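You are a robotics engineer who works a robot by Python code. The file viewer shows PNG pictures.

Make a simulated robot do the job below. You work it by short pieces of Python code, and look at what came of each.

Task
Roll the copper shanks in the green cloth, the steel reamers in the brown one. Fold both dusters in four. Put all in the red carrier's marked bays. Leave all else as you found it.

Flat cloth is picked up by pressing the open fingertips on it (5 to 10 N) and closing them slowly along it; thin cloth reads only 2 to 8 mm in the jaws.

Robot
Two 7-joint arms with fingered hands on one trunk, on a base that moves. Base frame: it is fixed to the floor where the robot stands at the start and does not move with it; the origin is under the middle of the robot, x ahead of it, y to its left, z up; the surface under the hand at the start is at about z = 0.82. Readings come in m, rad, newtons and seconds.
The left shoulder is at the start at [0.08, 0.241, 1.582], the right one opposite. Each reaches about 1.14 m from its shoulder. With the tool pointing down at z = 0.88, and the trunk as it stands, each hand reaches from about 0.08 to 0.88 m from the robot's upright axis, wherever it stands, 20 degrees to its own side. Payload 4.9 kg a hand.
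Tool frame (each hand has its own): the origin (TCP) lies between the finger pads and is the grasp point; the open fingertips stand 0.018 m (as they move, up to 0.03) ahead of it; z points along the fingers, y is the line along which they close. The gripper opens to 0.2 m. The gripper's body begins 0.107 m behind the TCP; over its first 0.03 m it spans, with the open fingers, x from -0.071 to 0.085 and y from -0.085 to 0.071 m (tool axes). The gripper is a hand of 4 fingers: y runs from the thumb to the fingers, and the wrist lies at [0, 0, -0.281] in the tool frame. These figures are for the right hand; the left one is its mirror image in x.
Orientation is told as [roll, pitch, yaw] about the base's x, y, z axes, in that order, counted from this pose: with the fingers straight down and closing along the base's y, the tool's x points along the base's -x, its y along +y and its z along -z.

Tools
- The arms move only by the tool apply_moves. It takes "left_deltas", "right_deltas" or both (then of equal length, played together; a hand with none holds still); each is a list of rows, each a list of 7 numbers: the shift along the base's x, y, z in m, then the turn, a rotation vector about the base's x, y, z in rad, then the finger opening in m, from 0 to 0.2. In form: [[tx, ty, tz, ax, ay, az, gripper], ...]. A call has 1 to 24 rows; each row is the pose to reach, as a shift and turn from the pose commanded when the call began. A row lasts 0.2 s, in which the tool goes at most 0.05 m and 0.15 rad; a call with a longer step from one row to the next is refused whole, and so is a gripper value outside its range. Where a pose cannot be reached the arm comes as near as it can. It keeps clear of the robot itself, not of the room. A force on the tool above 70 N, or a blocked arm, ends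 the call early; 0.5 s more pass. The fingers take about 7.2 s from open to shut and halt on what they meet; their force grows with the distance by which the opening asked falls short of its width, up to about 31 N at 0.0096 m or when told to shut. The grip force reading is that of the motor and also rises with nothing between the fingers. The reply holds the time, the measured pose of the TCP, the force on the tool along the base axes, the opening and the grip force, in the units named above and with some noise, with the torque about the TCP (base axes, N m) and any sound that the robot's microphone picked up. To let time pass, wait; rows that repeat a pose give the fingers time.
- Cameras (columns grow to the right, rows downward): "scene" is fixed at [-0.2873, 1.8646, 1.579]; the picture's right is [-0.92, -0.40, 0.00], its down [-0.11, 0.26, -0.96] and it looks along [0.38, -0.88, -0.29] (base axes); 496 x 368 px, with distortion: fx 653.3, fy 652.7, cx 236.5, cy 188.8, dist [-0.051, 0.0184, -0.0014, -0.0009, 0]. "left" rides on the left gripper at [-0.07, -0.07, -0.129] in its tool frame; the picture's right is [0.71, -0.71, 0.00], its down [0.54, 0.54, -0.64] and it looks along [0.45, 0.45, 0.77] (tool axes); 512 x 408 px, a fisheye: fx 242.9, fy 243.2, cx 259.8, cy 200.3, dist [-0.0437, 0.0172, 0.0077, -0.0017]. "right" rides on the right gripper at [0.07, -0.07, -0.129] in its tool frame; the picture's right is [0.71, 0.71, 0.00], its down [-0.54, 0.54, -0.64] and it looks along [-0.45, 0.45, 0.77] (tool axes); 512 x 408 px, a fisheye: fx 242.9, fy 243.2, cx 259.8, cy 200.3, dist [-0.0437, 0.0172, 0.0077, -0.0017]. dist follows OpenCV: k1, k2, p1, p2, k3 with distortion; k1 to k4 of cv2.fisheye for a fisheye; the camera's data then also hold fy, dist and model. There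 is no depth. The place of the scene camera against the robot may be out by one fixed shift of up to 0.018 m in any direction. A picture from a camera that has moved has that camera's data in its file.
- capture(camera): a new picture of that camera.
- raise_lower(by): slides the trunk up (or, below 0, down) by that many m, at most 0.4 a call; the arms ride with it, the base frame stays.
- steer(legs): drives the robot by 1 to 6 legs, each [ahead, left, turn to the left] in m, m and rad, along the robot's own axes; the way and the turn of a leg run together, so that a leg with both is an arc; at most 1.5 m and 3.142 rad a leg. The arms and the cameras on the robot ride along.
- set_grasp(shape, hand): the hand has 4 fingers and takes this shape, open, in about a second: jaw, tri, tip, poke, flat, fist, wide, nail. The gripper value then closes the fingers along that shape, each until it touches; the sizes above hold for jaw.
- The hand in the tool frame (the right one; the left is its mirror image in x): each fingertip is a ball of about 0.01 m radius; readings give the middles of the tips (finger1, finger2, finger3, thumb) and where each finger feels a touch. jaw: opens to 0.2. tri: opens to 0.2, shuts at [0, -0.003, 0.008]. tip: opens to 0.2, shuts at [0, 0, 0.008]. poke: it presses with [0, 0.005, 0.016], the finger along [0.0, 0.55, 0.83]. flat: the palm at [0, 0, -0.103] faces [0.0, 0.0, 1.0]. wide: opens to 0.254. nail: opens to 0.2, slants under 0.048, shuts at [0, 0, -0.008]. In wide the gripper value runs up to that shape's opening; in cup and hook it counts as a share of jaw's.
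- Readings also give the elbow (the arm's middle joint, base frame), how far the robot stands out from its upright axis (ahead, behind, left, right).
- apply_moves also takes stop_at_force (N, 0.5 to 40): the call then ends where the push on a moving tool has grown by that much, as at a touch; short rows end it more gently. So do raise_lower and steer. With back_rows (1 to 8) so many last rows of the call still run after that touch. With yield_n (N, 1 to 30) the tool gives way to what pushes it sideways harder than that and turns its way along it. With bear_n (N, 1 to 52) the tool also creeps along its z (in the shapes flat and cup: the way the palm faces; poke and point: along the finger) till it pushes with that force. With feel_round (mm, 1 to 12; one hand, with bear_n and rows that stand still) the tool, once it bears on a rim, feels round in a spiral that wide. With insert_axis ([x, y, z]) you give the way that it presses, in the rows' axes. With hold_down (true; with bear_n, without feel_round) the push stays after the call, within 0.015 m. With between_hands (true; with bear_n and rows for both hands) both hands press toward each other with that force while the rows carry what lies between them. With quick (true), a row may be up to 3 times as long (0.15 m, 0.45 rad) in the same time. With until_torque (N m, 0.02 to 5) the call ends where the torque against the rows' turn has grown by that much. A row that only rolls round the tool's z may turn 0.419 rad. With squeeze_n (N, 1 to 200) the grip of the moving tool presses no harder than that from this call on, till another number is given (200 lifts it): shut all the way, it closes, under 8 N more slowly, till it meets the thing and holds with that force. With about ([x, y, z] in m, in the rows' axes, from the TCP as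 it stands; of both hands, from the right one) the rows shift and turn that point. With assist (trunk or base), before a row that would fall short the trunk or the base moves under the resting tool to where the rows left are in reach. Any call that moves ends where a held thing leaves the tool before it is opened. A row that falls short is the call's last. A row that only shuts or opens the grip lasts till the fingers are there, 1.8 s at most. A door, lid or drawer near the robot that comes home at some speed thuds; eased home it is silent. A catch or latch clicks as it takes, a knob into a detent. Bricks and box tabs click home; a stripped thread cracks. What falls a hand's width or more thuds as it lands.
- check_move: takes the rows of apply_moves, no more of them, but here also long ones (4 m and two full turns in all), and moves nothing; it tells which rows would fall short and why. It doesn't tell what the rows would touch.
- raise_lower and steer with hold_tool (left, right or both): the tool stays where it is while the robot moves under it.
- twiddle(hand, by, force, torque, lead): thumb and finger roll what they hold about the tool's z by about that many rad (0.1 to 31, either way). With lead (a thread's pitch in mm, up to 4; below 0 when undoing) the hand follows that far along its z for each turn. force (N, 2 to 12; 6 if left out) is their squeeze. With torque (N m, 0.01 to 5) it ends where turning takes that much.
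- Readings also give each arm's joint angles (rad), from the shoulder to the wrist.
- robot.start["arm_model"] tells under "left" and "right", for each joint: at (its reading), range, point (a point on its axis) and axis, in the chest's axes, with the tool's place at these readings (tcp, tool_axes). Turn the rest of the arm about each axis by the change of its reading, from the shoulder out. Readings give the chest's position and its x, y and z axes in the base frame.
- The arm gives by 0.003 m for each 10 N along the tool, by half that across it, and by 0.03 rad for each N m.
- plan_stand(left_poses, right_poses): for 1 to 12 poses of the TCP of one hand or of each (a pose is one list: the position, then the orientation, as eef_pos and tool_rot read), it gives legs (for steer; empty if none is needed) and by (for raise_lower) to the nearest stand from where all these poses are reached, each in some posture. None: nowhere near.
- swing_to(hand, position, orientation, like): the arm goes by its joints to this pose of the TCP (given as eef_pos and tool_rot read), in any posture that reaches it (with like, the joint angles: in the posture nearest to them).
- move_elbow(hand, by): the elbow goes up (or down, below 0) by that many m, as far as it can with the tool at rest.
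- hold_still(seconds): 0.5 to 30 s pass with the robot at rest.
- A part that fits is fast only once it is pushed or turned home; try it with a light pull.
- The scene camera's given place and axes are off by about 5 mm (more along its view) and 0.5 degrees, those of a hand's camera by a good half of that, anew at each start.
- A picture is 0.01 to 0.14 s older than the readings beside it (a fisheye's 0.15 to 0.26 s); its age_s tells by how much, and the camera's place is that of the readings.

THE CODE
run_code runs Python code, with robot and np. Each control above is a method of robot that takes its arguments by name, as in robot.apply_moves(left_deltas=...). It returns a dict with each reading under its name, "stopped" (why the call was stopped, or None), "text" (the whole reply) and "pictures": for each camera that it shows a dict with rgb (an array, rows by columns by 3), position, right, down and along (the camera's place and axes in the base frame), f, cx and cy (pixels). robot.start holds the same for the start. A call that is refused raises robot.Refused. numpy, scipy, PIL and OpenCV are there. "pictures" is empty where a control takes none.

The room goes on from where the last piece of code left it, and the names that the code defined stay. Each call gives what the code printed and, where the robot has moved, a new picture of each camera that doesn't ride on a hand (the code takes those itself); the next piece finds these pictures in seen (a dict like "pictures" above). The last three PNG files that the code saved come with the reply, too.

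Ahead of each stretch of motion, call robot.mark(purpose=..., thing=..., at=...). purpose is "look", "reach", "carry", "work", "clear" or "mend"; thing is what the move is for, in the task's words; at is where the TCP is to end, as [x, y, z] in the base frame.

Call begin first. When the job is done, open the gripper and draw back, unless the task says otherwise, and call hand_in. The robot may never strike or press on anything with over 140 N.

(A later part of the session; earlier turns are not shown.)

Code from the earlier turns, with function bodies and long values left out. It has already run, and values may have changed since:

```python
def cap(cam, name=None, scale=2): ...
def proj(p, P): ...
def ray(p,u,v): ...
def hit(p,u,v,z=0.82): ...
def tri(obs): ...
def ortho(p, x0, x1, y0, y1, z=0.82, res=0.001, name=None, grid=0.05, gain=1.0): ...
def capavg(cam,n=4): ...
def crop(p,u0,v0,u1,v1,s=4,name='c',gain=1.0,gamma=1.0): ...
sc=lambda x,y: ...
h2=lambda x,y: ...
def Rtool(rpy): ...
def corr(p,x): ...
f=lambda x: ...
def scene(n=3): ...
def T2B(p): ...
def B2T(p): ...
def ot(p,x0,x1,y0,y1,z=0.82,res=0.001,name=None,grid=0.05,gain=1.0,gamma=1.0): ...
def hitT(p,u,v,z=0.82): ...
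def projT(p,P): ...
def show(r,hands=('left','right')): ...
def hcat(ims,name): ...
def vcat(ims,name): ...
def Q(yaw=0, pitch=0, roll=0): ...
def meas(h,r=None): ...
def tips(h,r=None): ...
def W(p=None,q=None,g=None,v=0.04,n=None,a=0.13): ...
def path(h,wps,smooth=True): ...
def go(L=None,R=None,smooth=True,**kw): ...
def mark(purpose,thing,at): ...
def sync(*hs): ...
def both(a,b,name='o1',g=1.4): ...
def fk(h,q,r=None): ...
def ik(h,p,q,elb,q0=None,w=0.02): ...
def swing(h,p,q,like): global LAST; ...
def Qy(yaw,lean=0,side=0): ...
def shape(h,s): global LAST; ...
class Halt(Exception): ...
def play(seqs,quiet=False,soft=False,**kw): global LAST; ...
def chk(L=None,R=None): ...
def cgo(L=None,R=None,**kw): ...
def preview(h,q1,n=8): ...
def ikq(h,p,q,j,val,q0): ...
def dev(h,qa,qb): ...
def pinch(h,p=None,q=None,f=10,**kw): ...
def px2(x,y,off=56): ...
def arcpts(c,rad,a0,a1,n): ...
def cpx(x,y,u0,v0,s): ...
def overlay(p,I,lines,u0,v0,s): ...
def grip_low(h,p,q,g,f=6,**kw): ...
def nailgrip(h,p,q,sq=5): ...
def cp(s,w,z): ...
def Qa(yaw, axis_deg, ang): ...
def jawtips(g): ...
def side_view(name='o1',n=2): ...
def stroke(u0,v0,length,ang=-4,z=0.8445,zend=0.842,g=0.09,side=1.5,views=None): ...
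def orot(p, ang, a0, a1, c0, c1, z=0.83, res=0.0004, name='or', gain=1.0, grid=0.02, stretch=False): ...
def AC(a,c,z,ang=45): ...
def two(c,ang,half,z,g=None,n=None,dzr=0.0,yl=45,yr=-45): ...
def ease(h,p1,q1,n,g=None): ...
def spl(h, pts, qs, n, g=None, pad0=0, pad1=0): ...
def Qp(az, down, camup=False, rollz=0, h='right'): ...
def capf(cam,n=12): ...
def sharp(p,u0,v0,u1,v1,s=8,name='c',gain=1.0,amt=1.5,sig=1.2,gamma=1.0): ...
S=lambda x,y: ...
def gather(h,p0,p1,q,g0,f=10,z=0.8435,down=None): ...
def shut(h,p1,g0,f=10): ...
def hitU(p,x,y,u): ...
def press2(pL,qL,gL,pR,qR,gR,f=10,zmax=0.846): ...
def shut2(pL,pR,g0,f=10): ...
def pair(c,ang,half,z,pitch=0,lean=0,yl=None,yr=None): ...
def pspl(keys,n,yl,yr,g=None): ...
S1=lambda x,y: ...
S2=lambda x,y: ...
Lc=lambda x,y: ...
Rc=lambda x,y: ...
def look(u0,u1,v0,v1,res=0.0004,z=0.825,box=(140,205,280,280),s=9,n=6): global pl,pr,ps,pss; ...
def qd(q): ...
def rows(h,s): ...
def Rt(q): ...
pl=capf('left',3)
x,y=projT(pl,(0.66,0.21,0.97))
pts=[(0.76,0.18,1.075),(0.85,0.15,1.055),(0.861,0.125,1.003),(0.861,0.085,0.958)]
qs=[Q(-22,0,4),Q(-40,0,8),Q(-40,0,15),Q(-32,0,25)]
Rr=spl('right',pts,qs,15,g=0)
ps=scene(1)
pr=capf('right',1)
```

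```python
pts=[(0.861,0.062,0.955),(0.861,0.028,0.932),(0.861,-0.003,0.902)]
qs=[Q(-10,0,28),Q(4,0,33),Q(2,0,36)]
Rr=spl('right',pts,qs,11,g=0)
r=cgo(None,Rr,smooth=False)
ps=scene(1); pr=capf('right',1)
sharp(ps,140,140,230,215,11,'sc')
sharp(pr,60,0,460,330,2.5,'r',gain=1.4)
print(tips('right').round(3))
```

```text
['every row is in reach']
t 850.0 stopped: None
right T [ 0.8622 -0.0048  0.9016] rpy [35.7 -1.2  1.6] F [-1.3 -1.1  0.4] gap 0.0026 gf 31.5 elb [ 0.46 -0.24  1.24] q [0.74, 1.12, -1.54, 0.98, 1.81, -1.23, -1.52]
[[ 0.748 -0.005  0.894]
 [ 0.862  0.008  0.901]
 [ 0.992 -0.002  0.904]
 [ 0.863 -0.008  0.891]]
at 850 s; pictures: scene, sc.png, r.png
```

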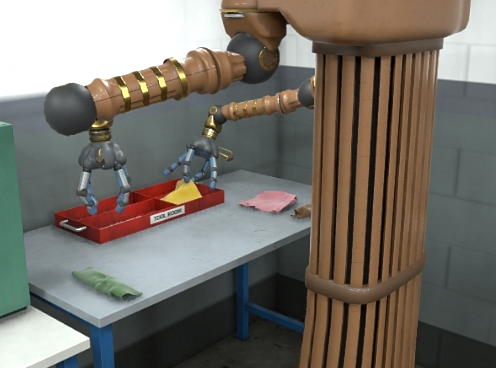

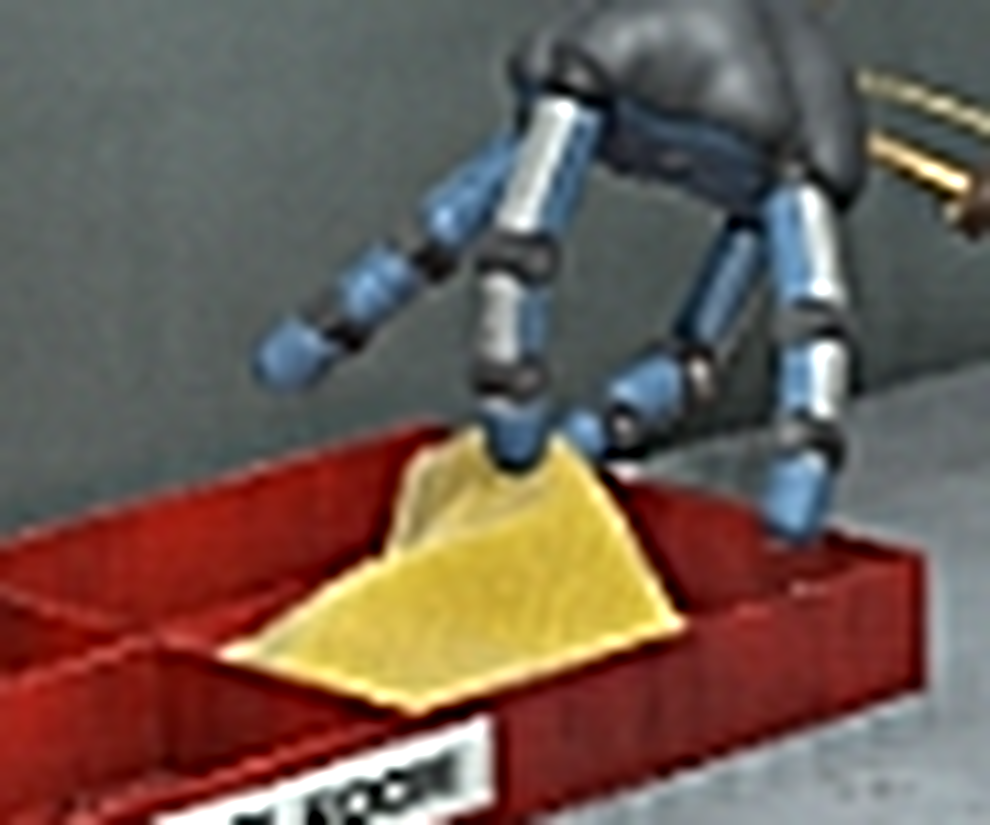

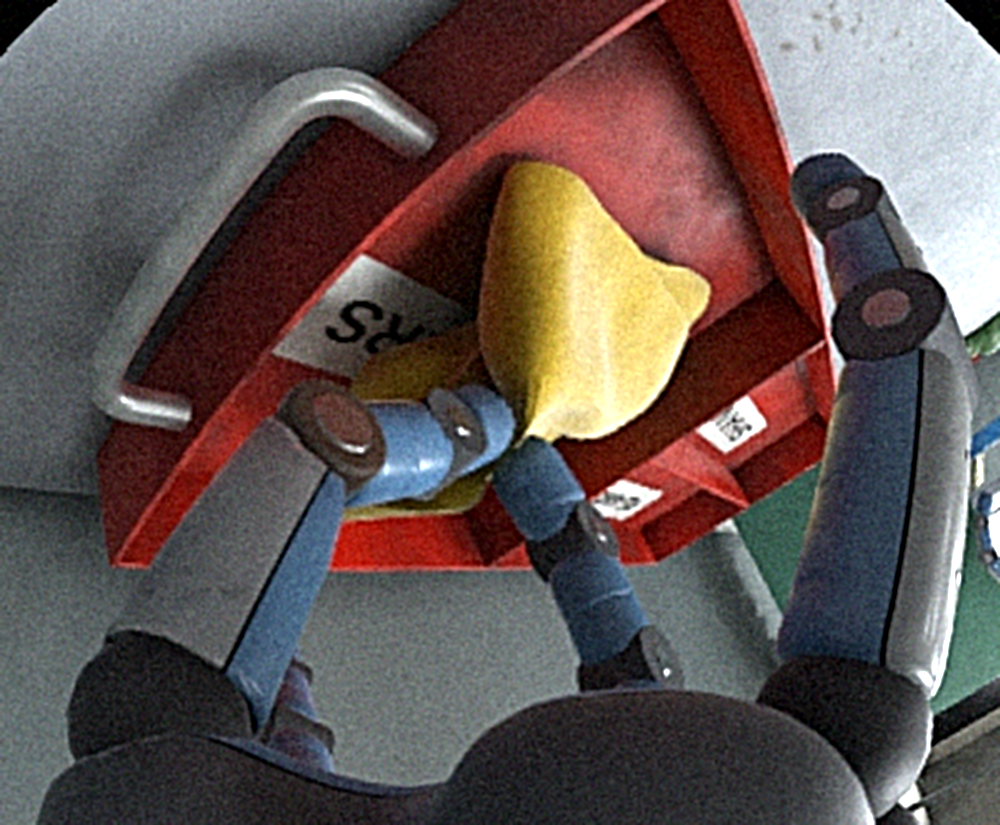

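```python
mark('mend','yellow duster: lift it out to spread it again',(0.50,0.08,1.03))
pts=[(0.858,0.025,0.97),(0.84,0.06,1.06),(0.72,0.08,1.07),(0.58,0.09,1.04)]
qs=[Q(0,0,20),Q(0,0,4),Q(0,0,0),Q(0,0,0)]
Rr=spl('right',pts,qs,15,g=0)
r=cgo(None,Rr,smooth=False)
ps=scene(2); pr=capf('right',1)
sharp(ps,185,140,275,230,10,'sc')
sharp(pr,60,0,460,330,2.5,'r',gain=1.4)
```

```text
['every row is in reach']
t 853.6 stopped: None
right T [0.581  0.0883 1.0399] rpy [-0.3  0.  -0. ] F [ 0.8 -0.3  0.7] gap 0.0026 gf 31.5 elb [ 0.47 -0.3   1.41] q [0.84, 1.53, -1.84, 2.22, 1.37, -1.39, -0.17]
at 854 s; pictures: scene, sc.png, r.png
```

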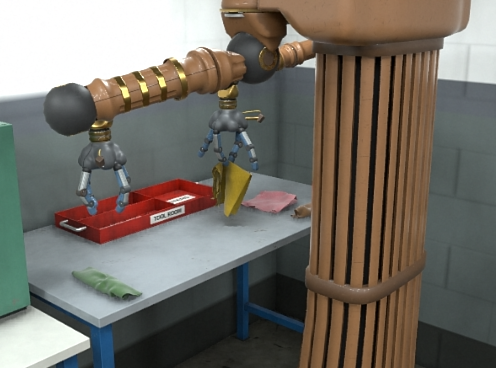

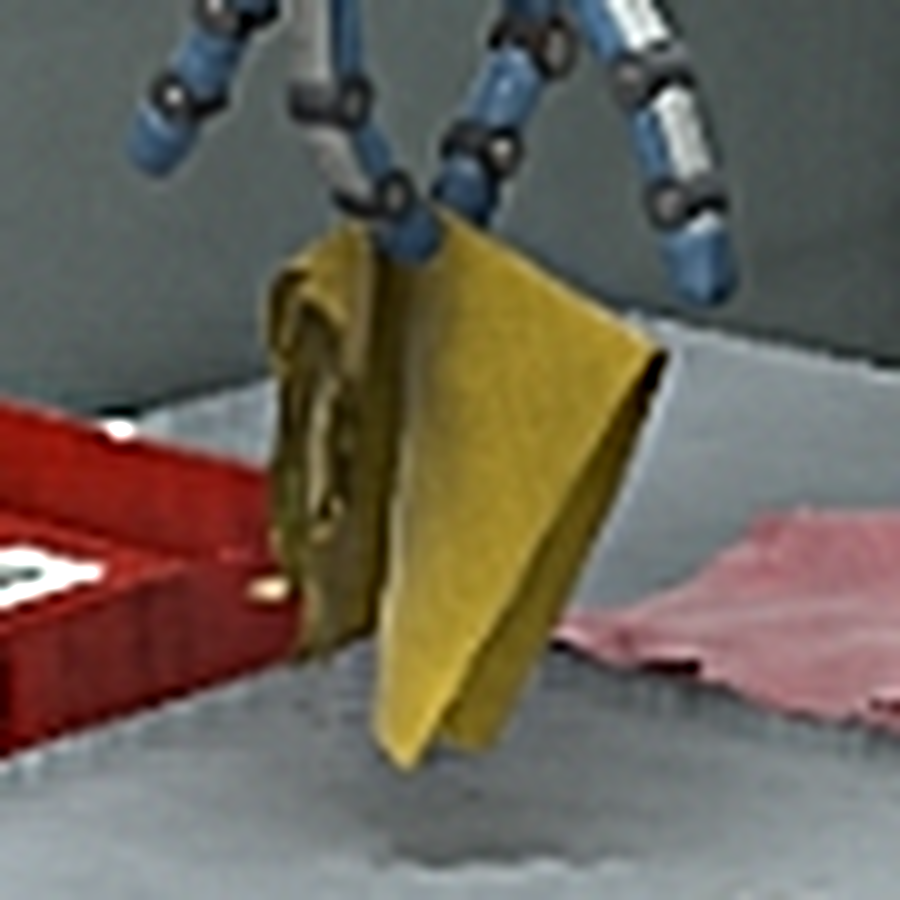

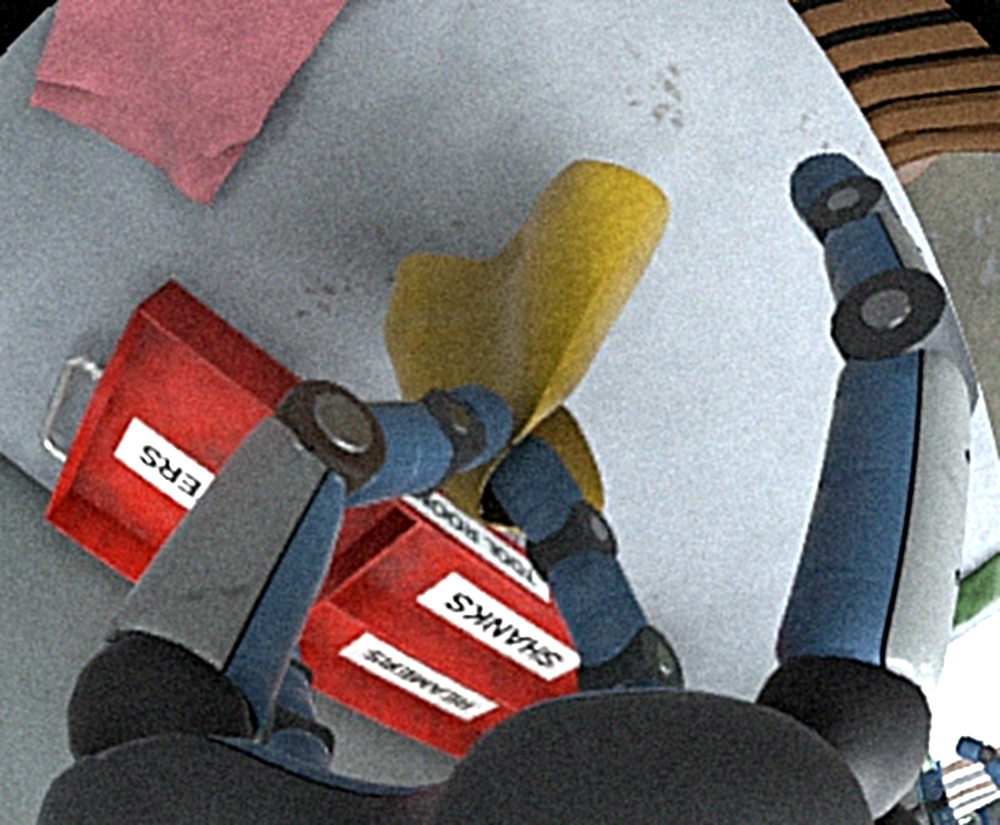

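```python
mark('work','yellow duster: lay the second fold flat',(0.665,0.085,0.86))
Rr=spl('right',[(0.50,0.09,1.035),(0.44,0.088,1.02)],[Q(38,6),Q(72,11)],13,g=0)
r=cgo(None,Rr,smooth=False,quiet=True)
pts=[(0.47,0.087,0.99),(0.525,0.086,0.945),(0.595,0.085,0.892),(0.665,0.085,0.86)]
qs=[Q(74,7),Q(80,2),Q(86,0),Q(90,0)]
Rr=spl('right',pts,qs,15,g=0)
r=cgo(None,Rr,smooth=False)
ps=scene(3); pr=capf('right',2)
sharp(ps,180,165,270,245,11,'sc')
sharp(pr,60,0,460,330,2.5,'r',gain=1.4)
```

```text
['every row is in reach']
['every row is in reach']
t 860.7 stopped: None
right T [0.6657 0.0836 0.8608] rpy [ 0.2  0.  89.8] F [-2.5  0.6  0.1] gap 0.0026 gf 31.1 elb [ 0.5  -0.24  1.35] q [0.68, 1.42, -2.11, 1.79, 1.27, -1.09, -1.92]
at 861 s; pictures: scene, sc.png, r.png
```

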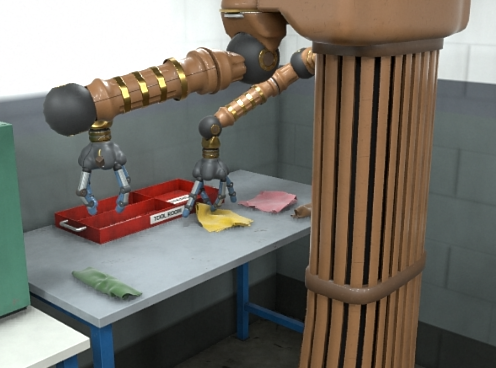

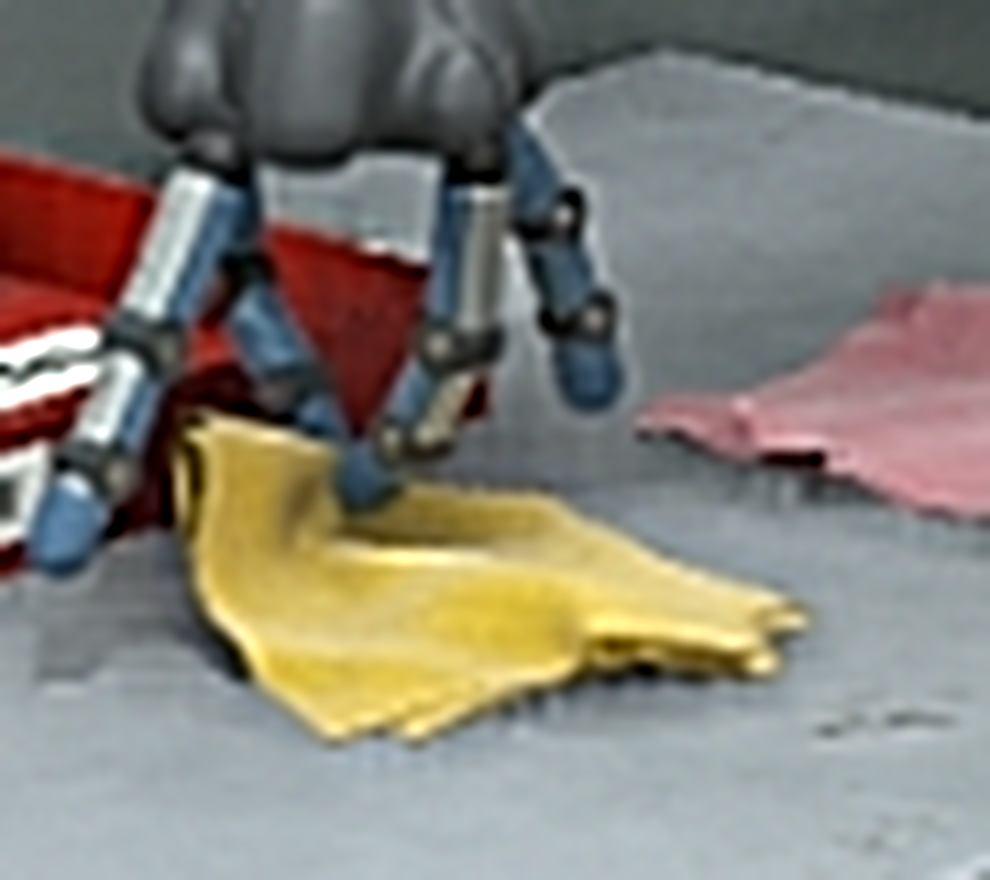

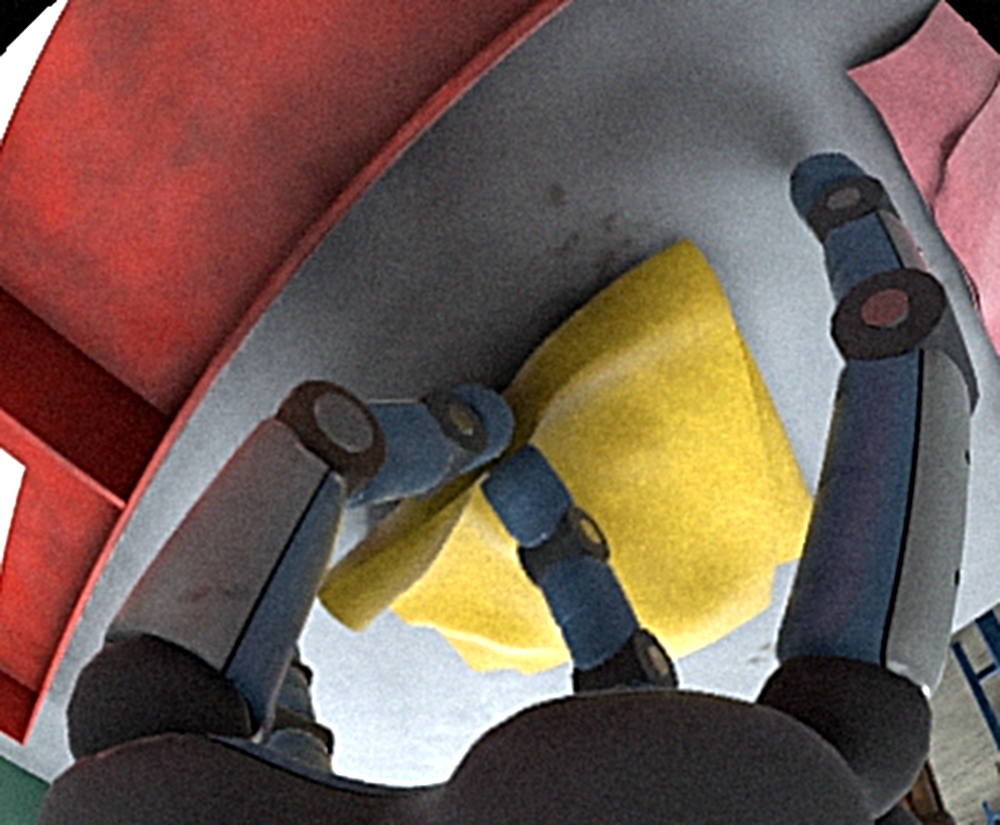

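```python
for nm,(x,y) in dict(TLtop=(330,740),TLlow=(420,742),TRtop=(805,620),TRlow=(775,668),midT=(585,660),FR=(550,500),L=(250,680)).items():
    print(nm,hitT(ps,180+x/11,165+y/11,0.824).round(3),hitT(ps,180+x/11,165+y/11,0.832).round(3))
for xy in [(685,242),(812,500),(800,560),(770,605),(480,670),(525,675),(395,612)]:
    print(xy,hitT(pr,60+xy[0]/2.5,xy[1]/2.5,0.828).round(3))
print(B2T(tri([(ps,180+195/11,165+420/11),(pr,60+340/2.5,615/2.5)])[0]).round(3))
print(tips('right').round(3))
```

```text
TLtop [0.547 0.217 0.824] [0.533 0.232 0.832]
TLlow [0.526 0.2   0.824] [0.512 0.216 0.832]
TRtop [0.508 0.042 0.824] [0.494 0.059 0.832]
TRlow [0.487 0.081 0.824] [0.473 0.098 0.832]
midT [0.536 0.114 0.824] [0.521 0.131 0.832]
FR [0.645 0.007 0.824] [0.63  0.024 0.832]
L [0.601 0.195 0.824] [0.586 0.21  0.832]
(685, 242) [0.67  0.007 0.828]
(812, 500) [0.555 0.024 0.828]
(800, 560) [0.527 0.043 0.828]
(770, 605) [0.51  0.067 0.828]
(480, 670) [0.573 0.189 0.828]
(525, 675) [0.555 0.178 0.828]
(395, 612) [0.628 0.183 0.828]
[0.673 0.143 0.879]
[[ 0.666 -0.031  0.855]
 [ 0.656  0.086  0.855]
 [ 0.667  0.213  0.86 ]
 [ 0.674  0.083  0.853]]
at 861 s; pictures: none, as the robot has not moved
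```

```python
mark('carry','yellow duster: over the rim into the DUSTERS bay',(0.908,0.052,0.892))
pts=[(0.695,0.072,0.905),(0.745,0.058,0.928),(0.82,0.05,0.915),(0.87,0.05,0.897),(0.908,0.052,0.892)]
qs=[Q(93,0),Q(97,0),Q(99,0),Q(99,0),Q(98,0)]
Rr=spl('right',pts,qs,18,g=0)
r=cgo(None,Rr,smooth=False)
ps=scene(3); pr=capf('right',2)
sharp(ps,140,145,230,220,11,'sc')
sharp(pr,60,0,460,330,2.5,'r',gain=1.4)
print(tips('right').round(3))
```

```text
['every row is in reach']
t 865.2 stopped: None
right T [0.9095 0.0504 0.8923] rpy [-0.1 -0.2 98.2] F [-2.4  1.3 -0.5] gap 0.0026 gf 31.3 elb [ 0.56 -0.12  1.33] q [0.38, 1.37, -1.91, 0.92, 1.61, -1.17, -2.73]
[[ 0.926 -0.063  0.886]
 [ 0.899  0.054  0.885]
 [ 0.892  0.179  0.893]
 [ 0.918  0.051  0.885]]
at 865 s; pictures: scene, sc.png, r.png
```

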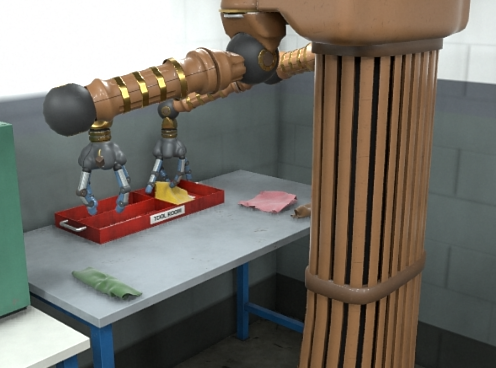

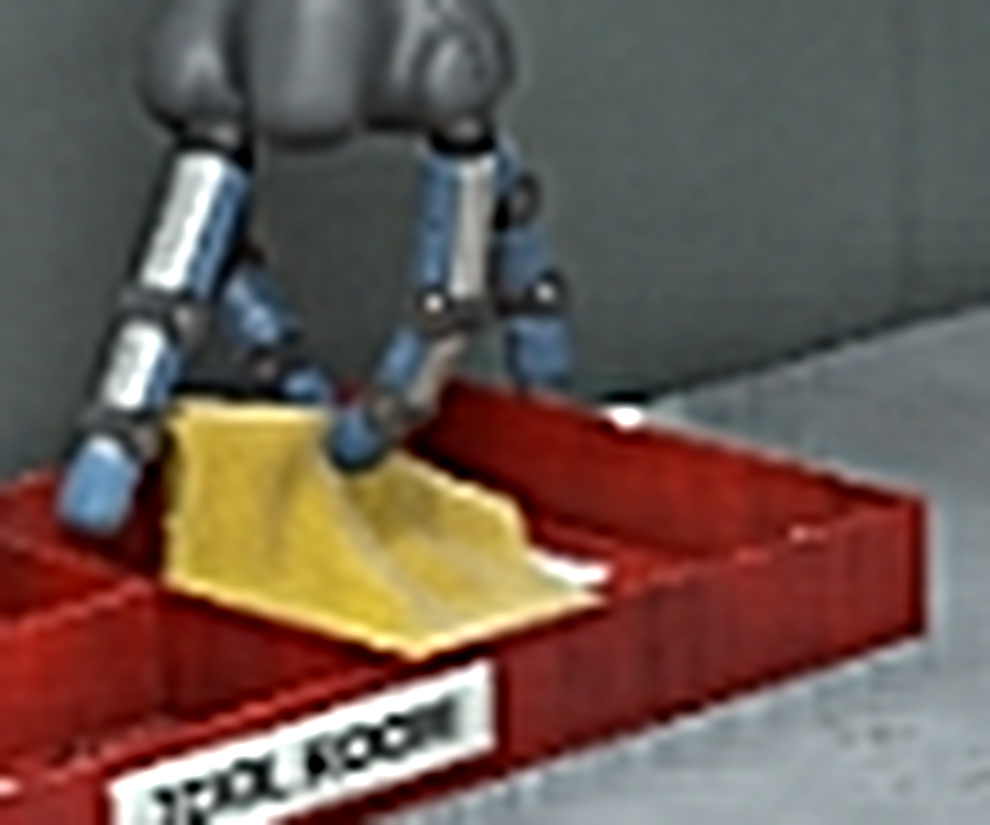

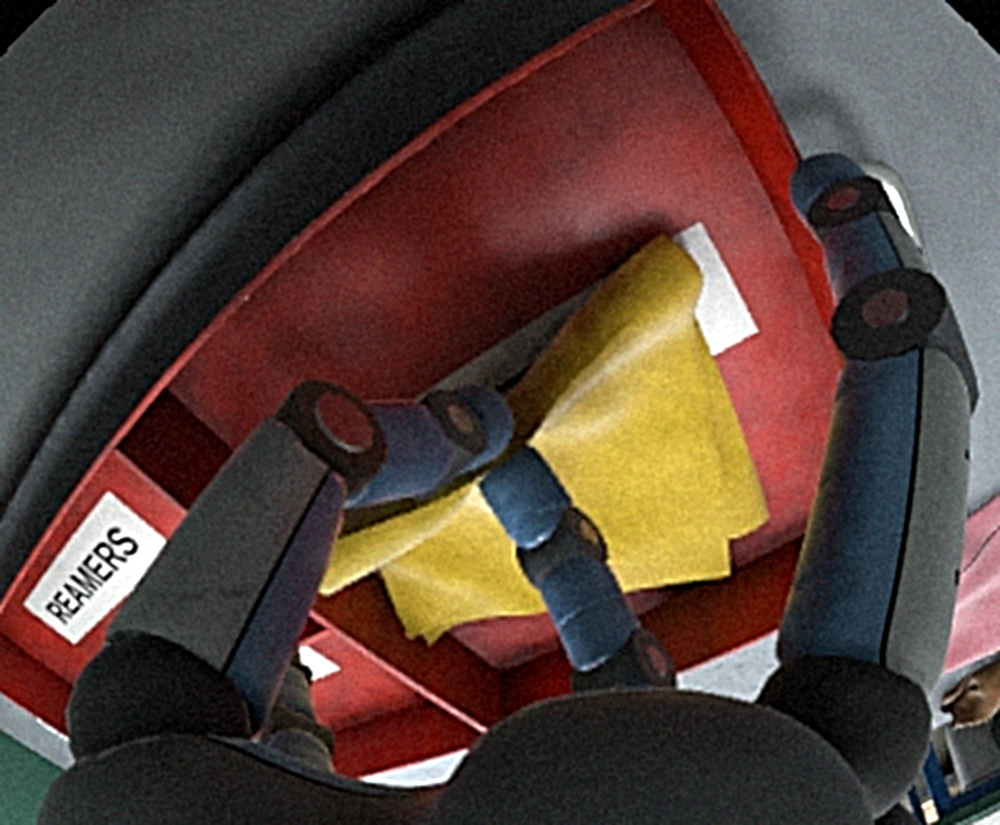

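```python
for xy in [(668,237),(700,280),(765,520),(730,540),(728,577),(425,642),(385,570),(470,620)]:
    print(xy,hitT(pr,60+xy[0]/2.5,xy[1]/2.5,0.826).round(3),hitT(pr,60+xy[0]/2.5,xy[1]/2.5,0.845).round(3))
print(B2T(tri([(ps,140+172/11,145+405/11),(pr,60+325/2.5,590/2.5)])[0]).round(3))
print(B2T(tri([(ps,140+515/11,145+505/11),(pr,60+690/2.5,255/2.5)])[0]).round(3))
for xy in [(660,3),(120,452),(487,735),(500,668),(180,392)]:
    print(xy,hitT(pr,60+xy[0]/2.5,xy[1]/2.5,0.868).round(3),hitT(pr,60+xy[0]/2.5,xy[1]/2.5,0.823).round(3))
```

```text
(668, 237) [ 0.916 -0.024  0.826] [ 0.923 -0.022  0.845]
(700, 280) [ 0.896 -0.026  0.826] [ 0.905 -0.024  0.845]
(765, 520) [ 0.775 -0.003  0.826] [ 0.796 -0.004  0.845]
(730, 540) [0.774 0.016 0.826] [0.795 0.014 0.845]
(728, 577) [0.749 0.027 0.826] [0.773 0.023 0.845]
(425, 642) [0.802 0.181 0.826] [0.82  0.162 0.845]
(385, 570) [0.856 0.158 0.826] [0.869 0.142 0.845]
(470, 620) [0.803 0.149 0.826] [0.821 0.133 0.845]
[0.914 0.115 0.903]
[ 0.907 -0.03   0.835]
(660, 3) [ 0.985 -0.053  0.868] [ 0.985 -0.066  0.823]
(120, 452) [0.986 0.164 0.868] [0.985 0.215 0.823]
(487, 735) [0.76  0.17  0.868] [0.692 0.223 0.823]
(500, 668) [0.808 0.126 0.868] [0.755 0.165 0.823]
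(180, 392) [0.983 0.123 0.868] [0.981 0.162 0.823]
at 865 s; pictures: none, as the robot has not moved
```

```python
r=cgo(None,[W((0.918,0.043,0.891),Q(98,0),0,n=3)],quiet=True)
mark('clear','yellow duster: let go',(0.84,0.04,1.02))
r=cgo(None,[W((0.918,0.043,0.891),None,0.018,n=4),W((0.94,0.046,0.892),None,0.03,n=5)],smooth=False,quiet=True)
Rr=spl('right',[(0.935,0.045,0.915),(0.895,0.04,0.975),(0.84,0.03,1.02)],[Q(97,-2),Q(85,-6),Q(60,-6)],10,g=0.05)
r=cgo(None,Rr,smooth=False)
ps=scene(8); pr=capf('right',8)
sharp(ps,140,160,230,220,11,'sc')
ot(pr,0.72,1.0,-0.09,0.21,0.83,0.0004,name='o1',grid=0.05,gain=1.5)
sharp(pr,60,0,460,330,2.5,'r',gain=1.4)
```

```text
['every row is in reach']
['every row is in reach']
!! off right [-0.0007  0.0003 -0.0035]
['every row is in reach']
t 871.7 stopped: None
right T [0.8416 0.0282 1.02  ] rpy [-5.4 -2.8 60.4] F [-1.8 -0.  -1. ] gap 0.0502 gf 0.1 elb [ 0.52 -0.24  1.44] q [0.66, 1.59, -1.91, 1.52, 1.52, -1.17, -1.74]
at 872 s; pictures: scene, sc.png, o1.png, r.png
```

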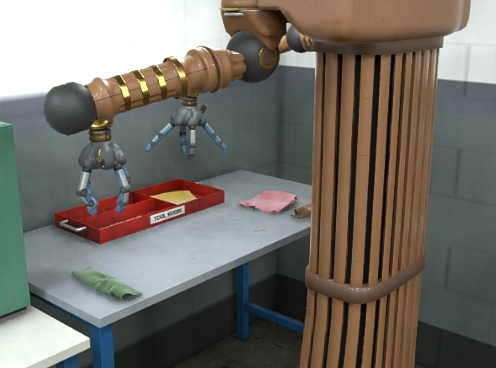

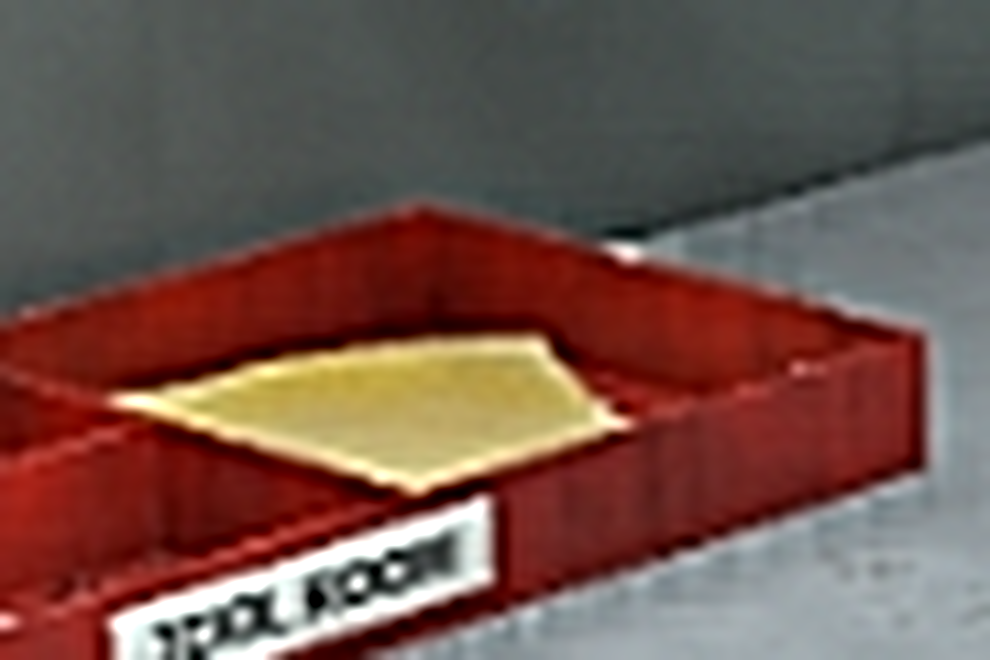

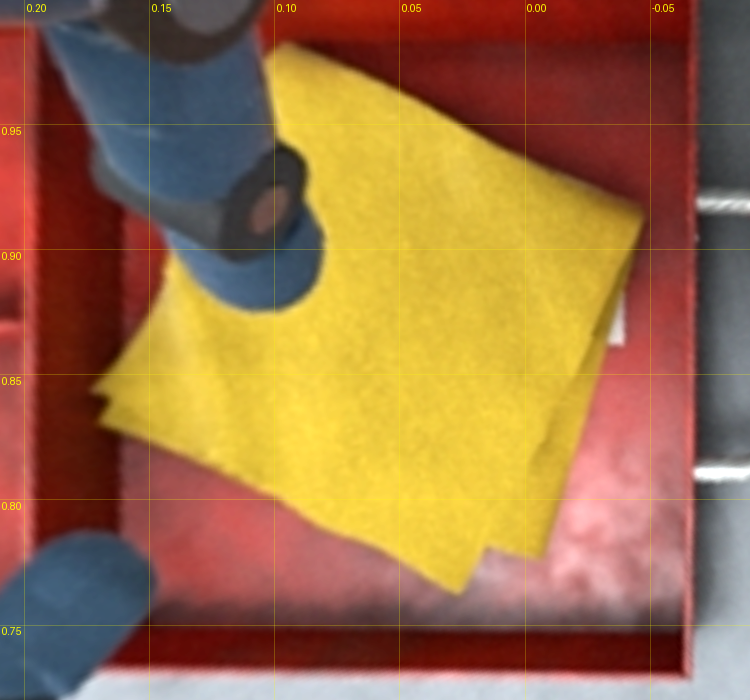

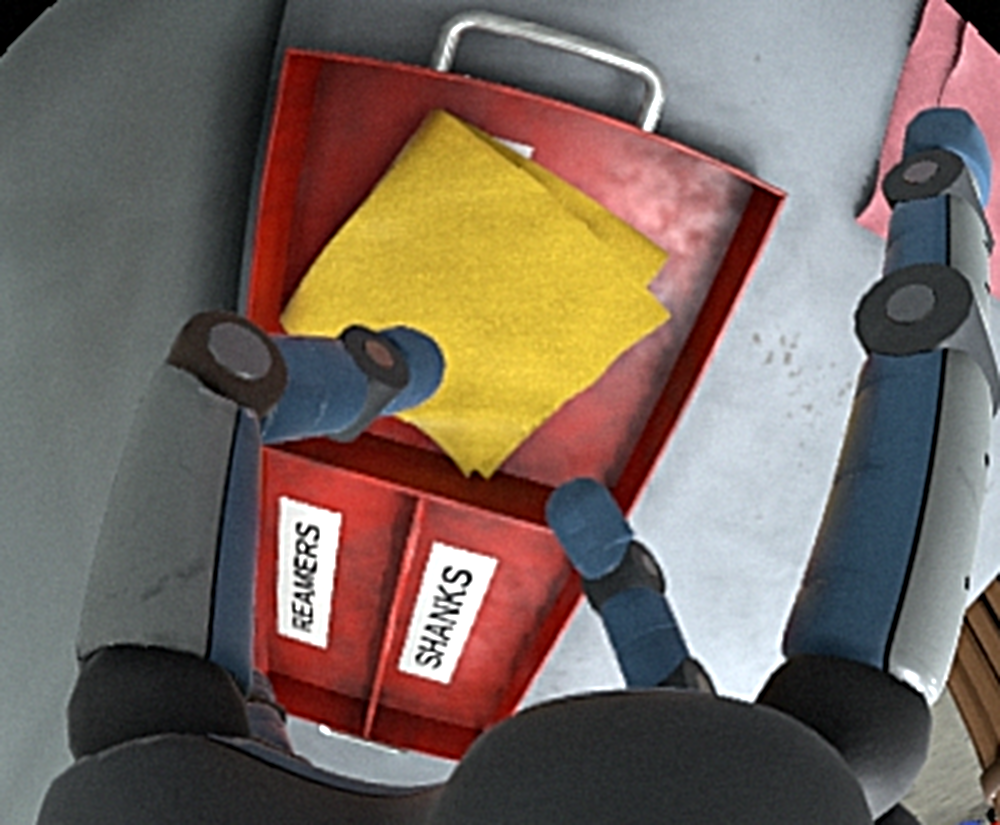

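```python
mark('reach','pink duster: its second fold',(0.60,-0.235,0.852))
Rr=spl('right',[(0.74,-0.10,1.01),(0.63,-0.235,0.96),(0.602,-0.262,0.905)],[Q(35,-3,8),Q(8,0,22),Q(0,0,30)],17,g=0.045)
r=cgo(None,Rr,smooth=False)
ps=scene(12); pr=capf('right',10)
sharp(ps,230,175,310,225,12,'sc')
sharp(pr,130,40,400,280,4,'r',gain=1.3)
print(tips('right').round(3))
```

```text
['every row is in reach']
t 875.6 stopped: None
right T [ 0.6031 -0.264   0.9052] rpy [29.9 -0.1  0.1] F [-0.9 -1.1  1.2] gap 0.0441 gf 0.2 elb [ 0.22 -0.42  1.32] q [1.47, 1.35, -1.97, 1.53, 1.91, -1.15, -1.66]
[[ 0.458 -0.27   0.915]
 [ 0.603 -0.232  0.914]
 [ 0.749 -0.27   0.916]
 [ 0.603 -0.289  0.882]]
at 876 s; pictures: scene, sc.png, r.png
```

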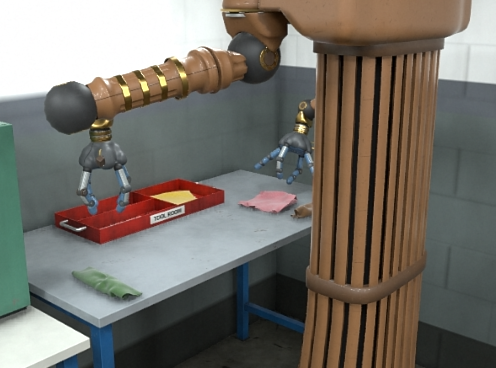

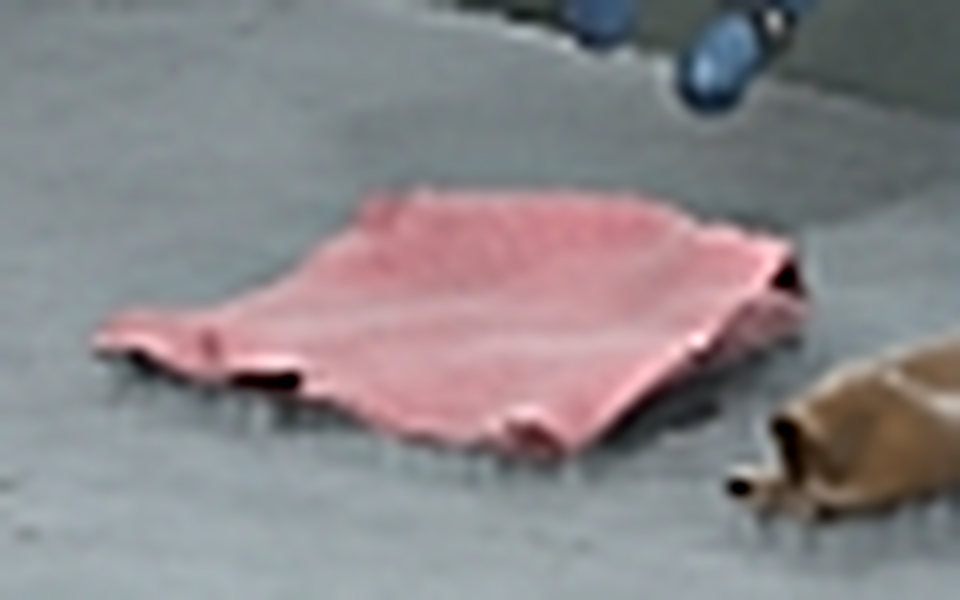

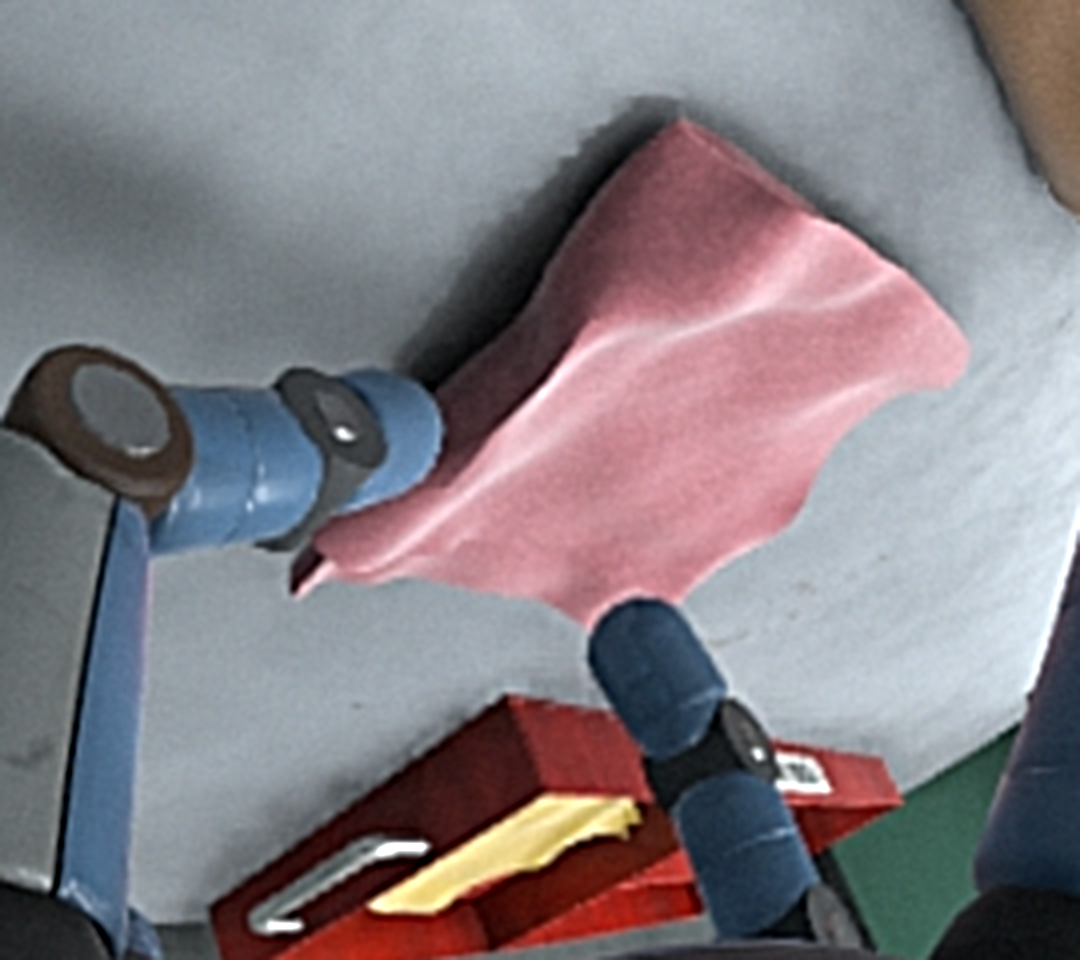

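```python
for xy in [(585,325),(550,372),(520,410),(470,468),(400,520),(545,275),(500,340),(445,390)]:
    print(xy,[hitT(pr,130+xy[0]/4,40+xy[1]/4,z).round(3).tolist() for z in (0.825,0.835,0.845,0.855)])
for xy in [(420,190),(540,190),(640,198),(690,222),(790,243)]:
    print(xy,[hitT(ps,230+xy[0]/12,175+xy[1]/12,z).round(3).tolist() for z in (0.835,0.845,0.855)])
```

```text
(585, 325) [[0.583, -0.216, 0.825], [0.58, -0.227, 0.835], [0.577, -0.238, 0.845], [0.574, -0.249, 0.855]]
(550, 372) [[0.599, -0.211, 0.825], [0.595, -0.222, 0.835], [0.591, -0.234, 0.845], [0.587, -0.245, 0.855]]
(520, 410) [[0.613, -0.207, 0.825], [0.608, -0.219, 0.835], [0.603, -0.231, 0.845], [0.598, -0.242, 0.855]]
(470, 468) [[0.635, -0.203, 0.825], [0.629, -0.215, 0.835], [0.623, -0.227, 0.845], [0.616, -0.239, 0.855]]
(400, 520) [[0.661, -0.207, 0.825], [0.652, -0.218, 0.835], [0.644, -0.23, 0.845], [0.636, -0.242, 0.855]]
(545, 275) [[0.579, -0.237, 0.825], [0.576, -0.247, 0.835], [0.573, -0.257, 0.845], [0.57, -0.266, 0.855]]
(500, 340) [[0.599, -0.231, 0.825], [0.595, -0.242, 0.835], [0.59, -0.252, 0.845], [0.586, -0.262, 0.855]]
(445, 390) [[0.617, -0.232, 0.825], [0.612, -0.242, 0.835], [0.607, -0.252, 0.845], [0.601, -0.262, 0.855]]
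(420, 190) [[0.678, -0.237, 0.835], [0.658, -0.212, 0.845], [0.638, -0.186, 0.855]]
(540, 190) [[0.649, -0.263, 0.835], [0.629, -0.237, 0.845], [0.609, -0.211, 0.855]]
(640, 198) [[0.619, -0.277, 0.835], [0.6, -0.251, 0.845], [0.58, -0.225, 0.855]]
(690, 222) [[0.591, -0.267, 0.835], [0.572, -0.241, 0.845], [0.553, -0.215, 0.855]]
(790, 243) [[0.554, -0.27, 0.835], [0.535, -0.243, 0.845], [0.517, -0.217, 0.855]]
at 876 s; pictures: none, as the robot has not moved
```

```python
r=cgo(None,[W((0.607,-0.246,0.872),Q(0,0,28),0.03,n=3),W((0.607,-0.2355,0.850),Q(0,0,28),0.03,n=3)],quiet=True)
print(tips('right').round(3))
pr=capf('right',4); sharp(pr,130,40,400,280,3,'r0',gain=1.4)
r=cgo(None,[W((0.607,-0.2355,0.849),None,0.0,n=8)],smooth=False)
print(tips('right').round(3))
ps=scene(4); pr=capf('right',4)
sharp(ps,230,165,310,225,12,'sc')
sharp(pr,130,40,400,280,3,'r',gain=1.4)
```

```text
['every row is in reach']
[[ 0.464 -0.244  0.861]
 [ 0.608 -0.217  0.854]
 [ 0.753 -0.243  0.859]
 [ 0.609 -0.254  0.833]]
['every row is in reach']
t 880.7 stopped: None
right T [ 0.608  -0.2378  0.8493] rpy [27.9  0.1  0.1] F [-1.2  0.9  0. ] gap 0.0186 gf 31.4 elb [ 0.24 -0.41  1.3 ] q [1.41, 1.3, -2.04, 1.5, 1.85, -1.06, -1.62]
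[[ 0.492 -0.235  0.843]
 [ 0.608 -0.229  0.851]
 [ 0.724 -0.235  0.843]
 [ 0.607 -0.247  0.842]]
at 881 s; pictures: scene, r0.png, sc.png, r.png
```

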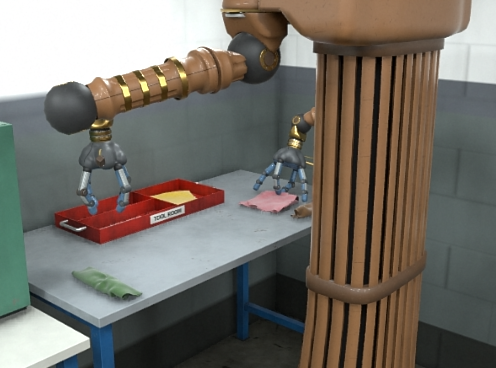

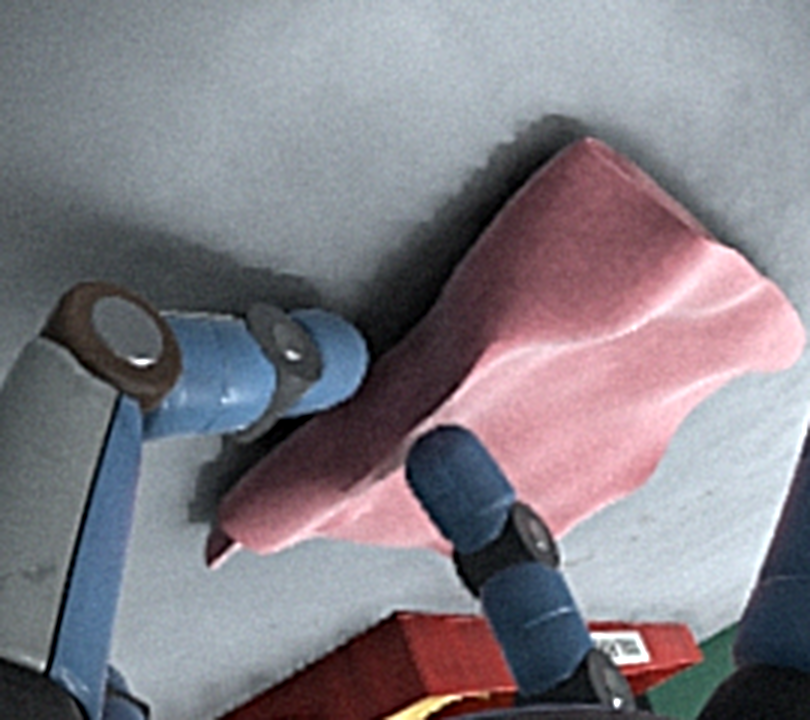

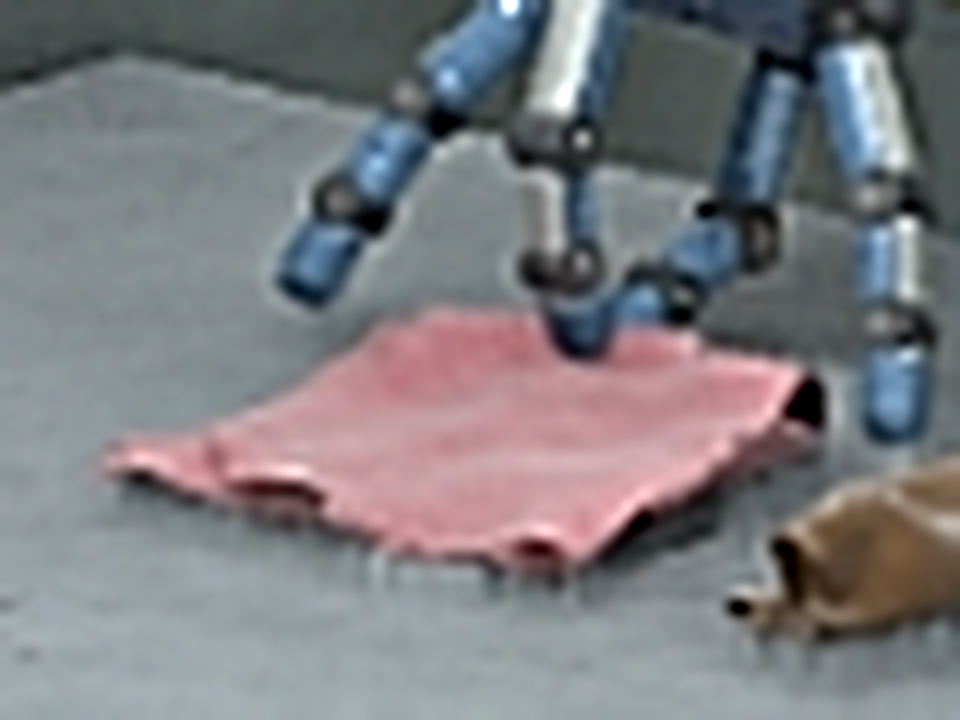

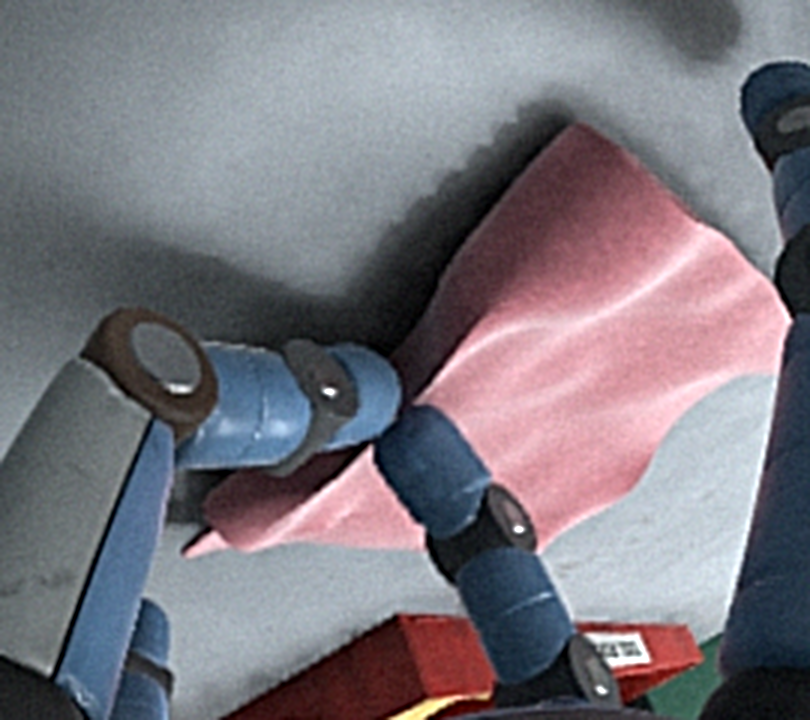

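```python
mark('carry','pink duster: into the DUSTERS bay',(0.861,0.11,0.895))
Rr=spl('right',[(0.607,-0.225,0.895),(0.61,-0.185,0.96),(0.63,-0.16,1.02)],[Q(0,0,20),Q(0,0,8),Q(0,0,0)],11,g=0)
r=cgo(None,Rr,smooth=False)
ps=scene(3); pr=capf('right',2)
sharp(ps,220,140,310,225,10,'sc')
sharp(pr,130,20,400,280,3,'r',gain=1.4)
```

```text
['every row is in reach']
t 883.4 stopped: None
right T [ 0.6313 -0.1608  1.0208] rpy [ 0.1  0.1 -0.1] F [-1.4  0.8 -0.6] gap 0.0186 gf 30.5 elb [ 0.34 -0.4   1.48] q [1.2, 1.72, -2.0, 2.01, 1.52, -1.12, -0.78]
at 884 s; pictures: scene, sc.png, r.png
```

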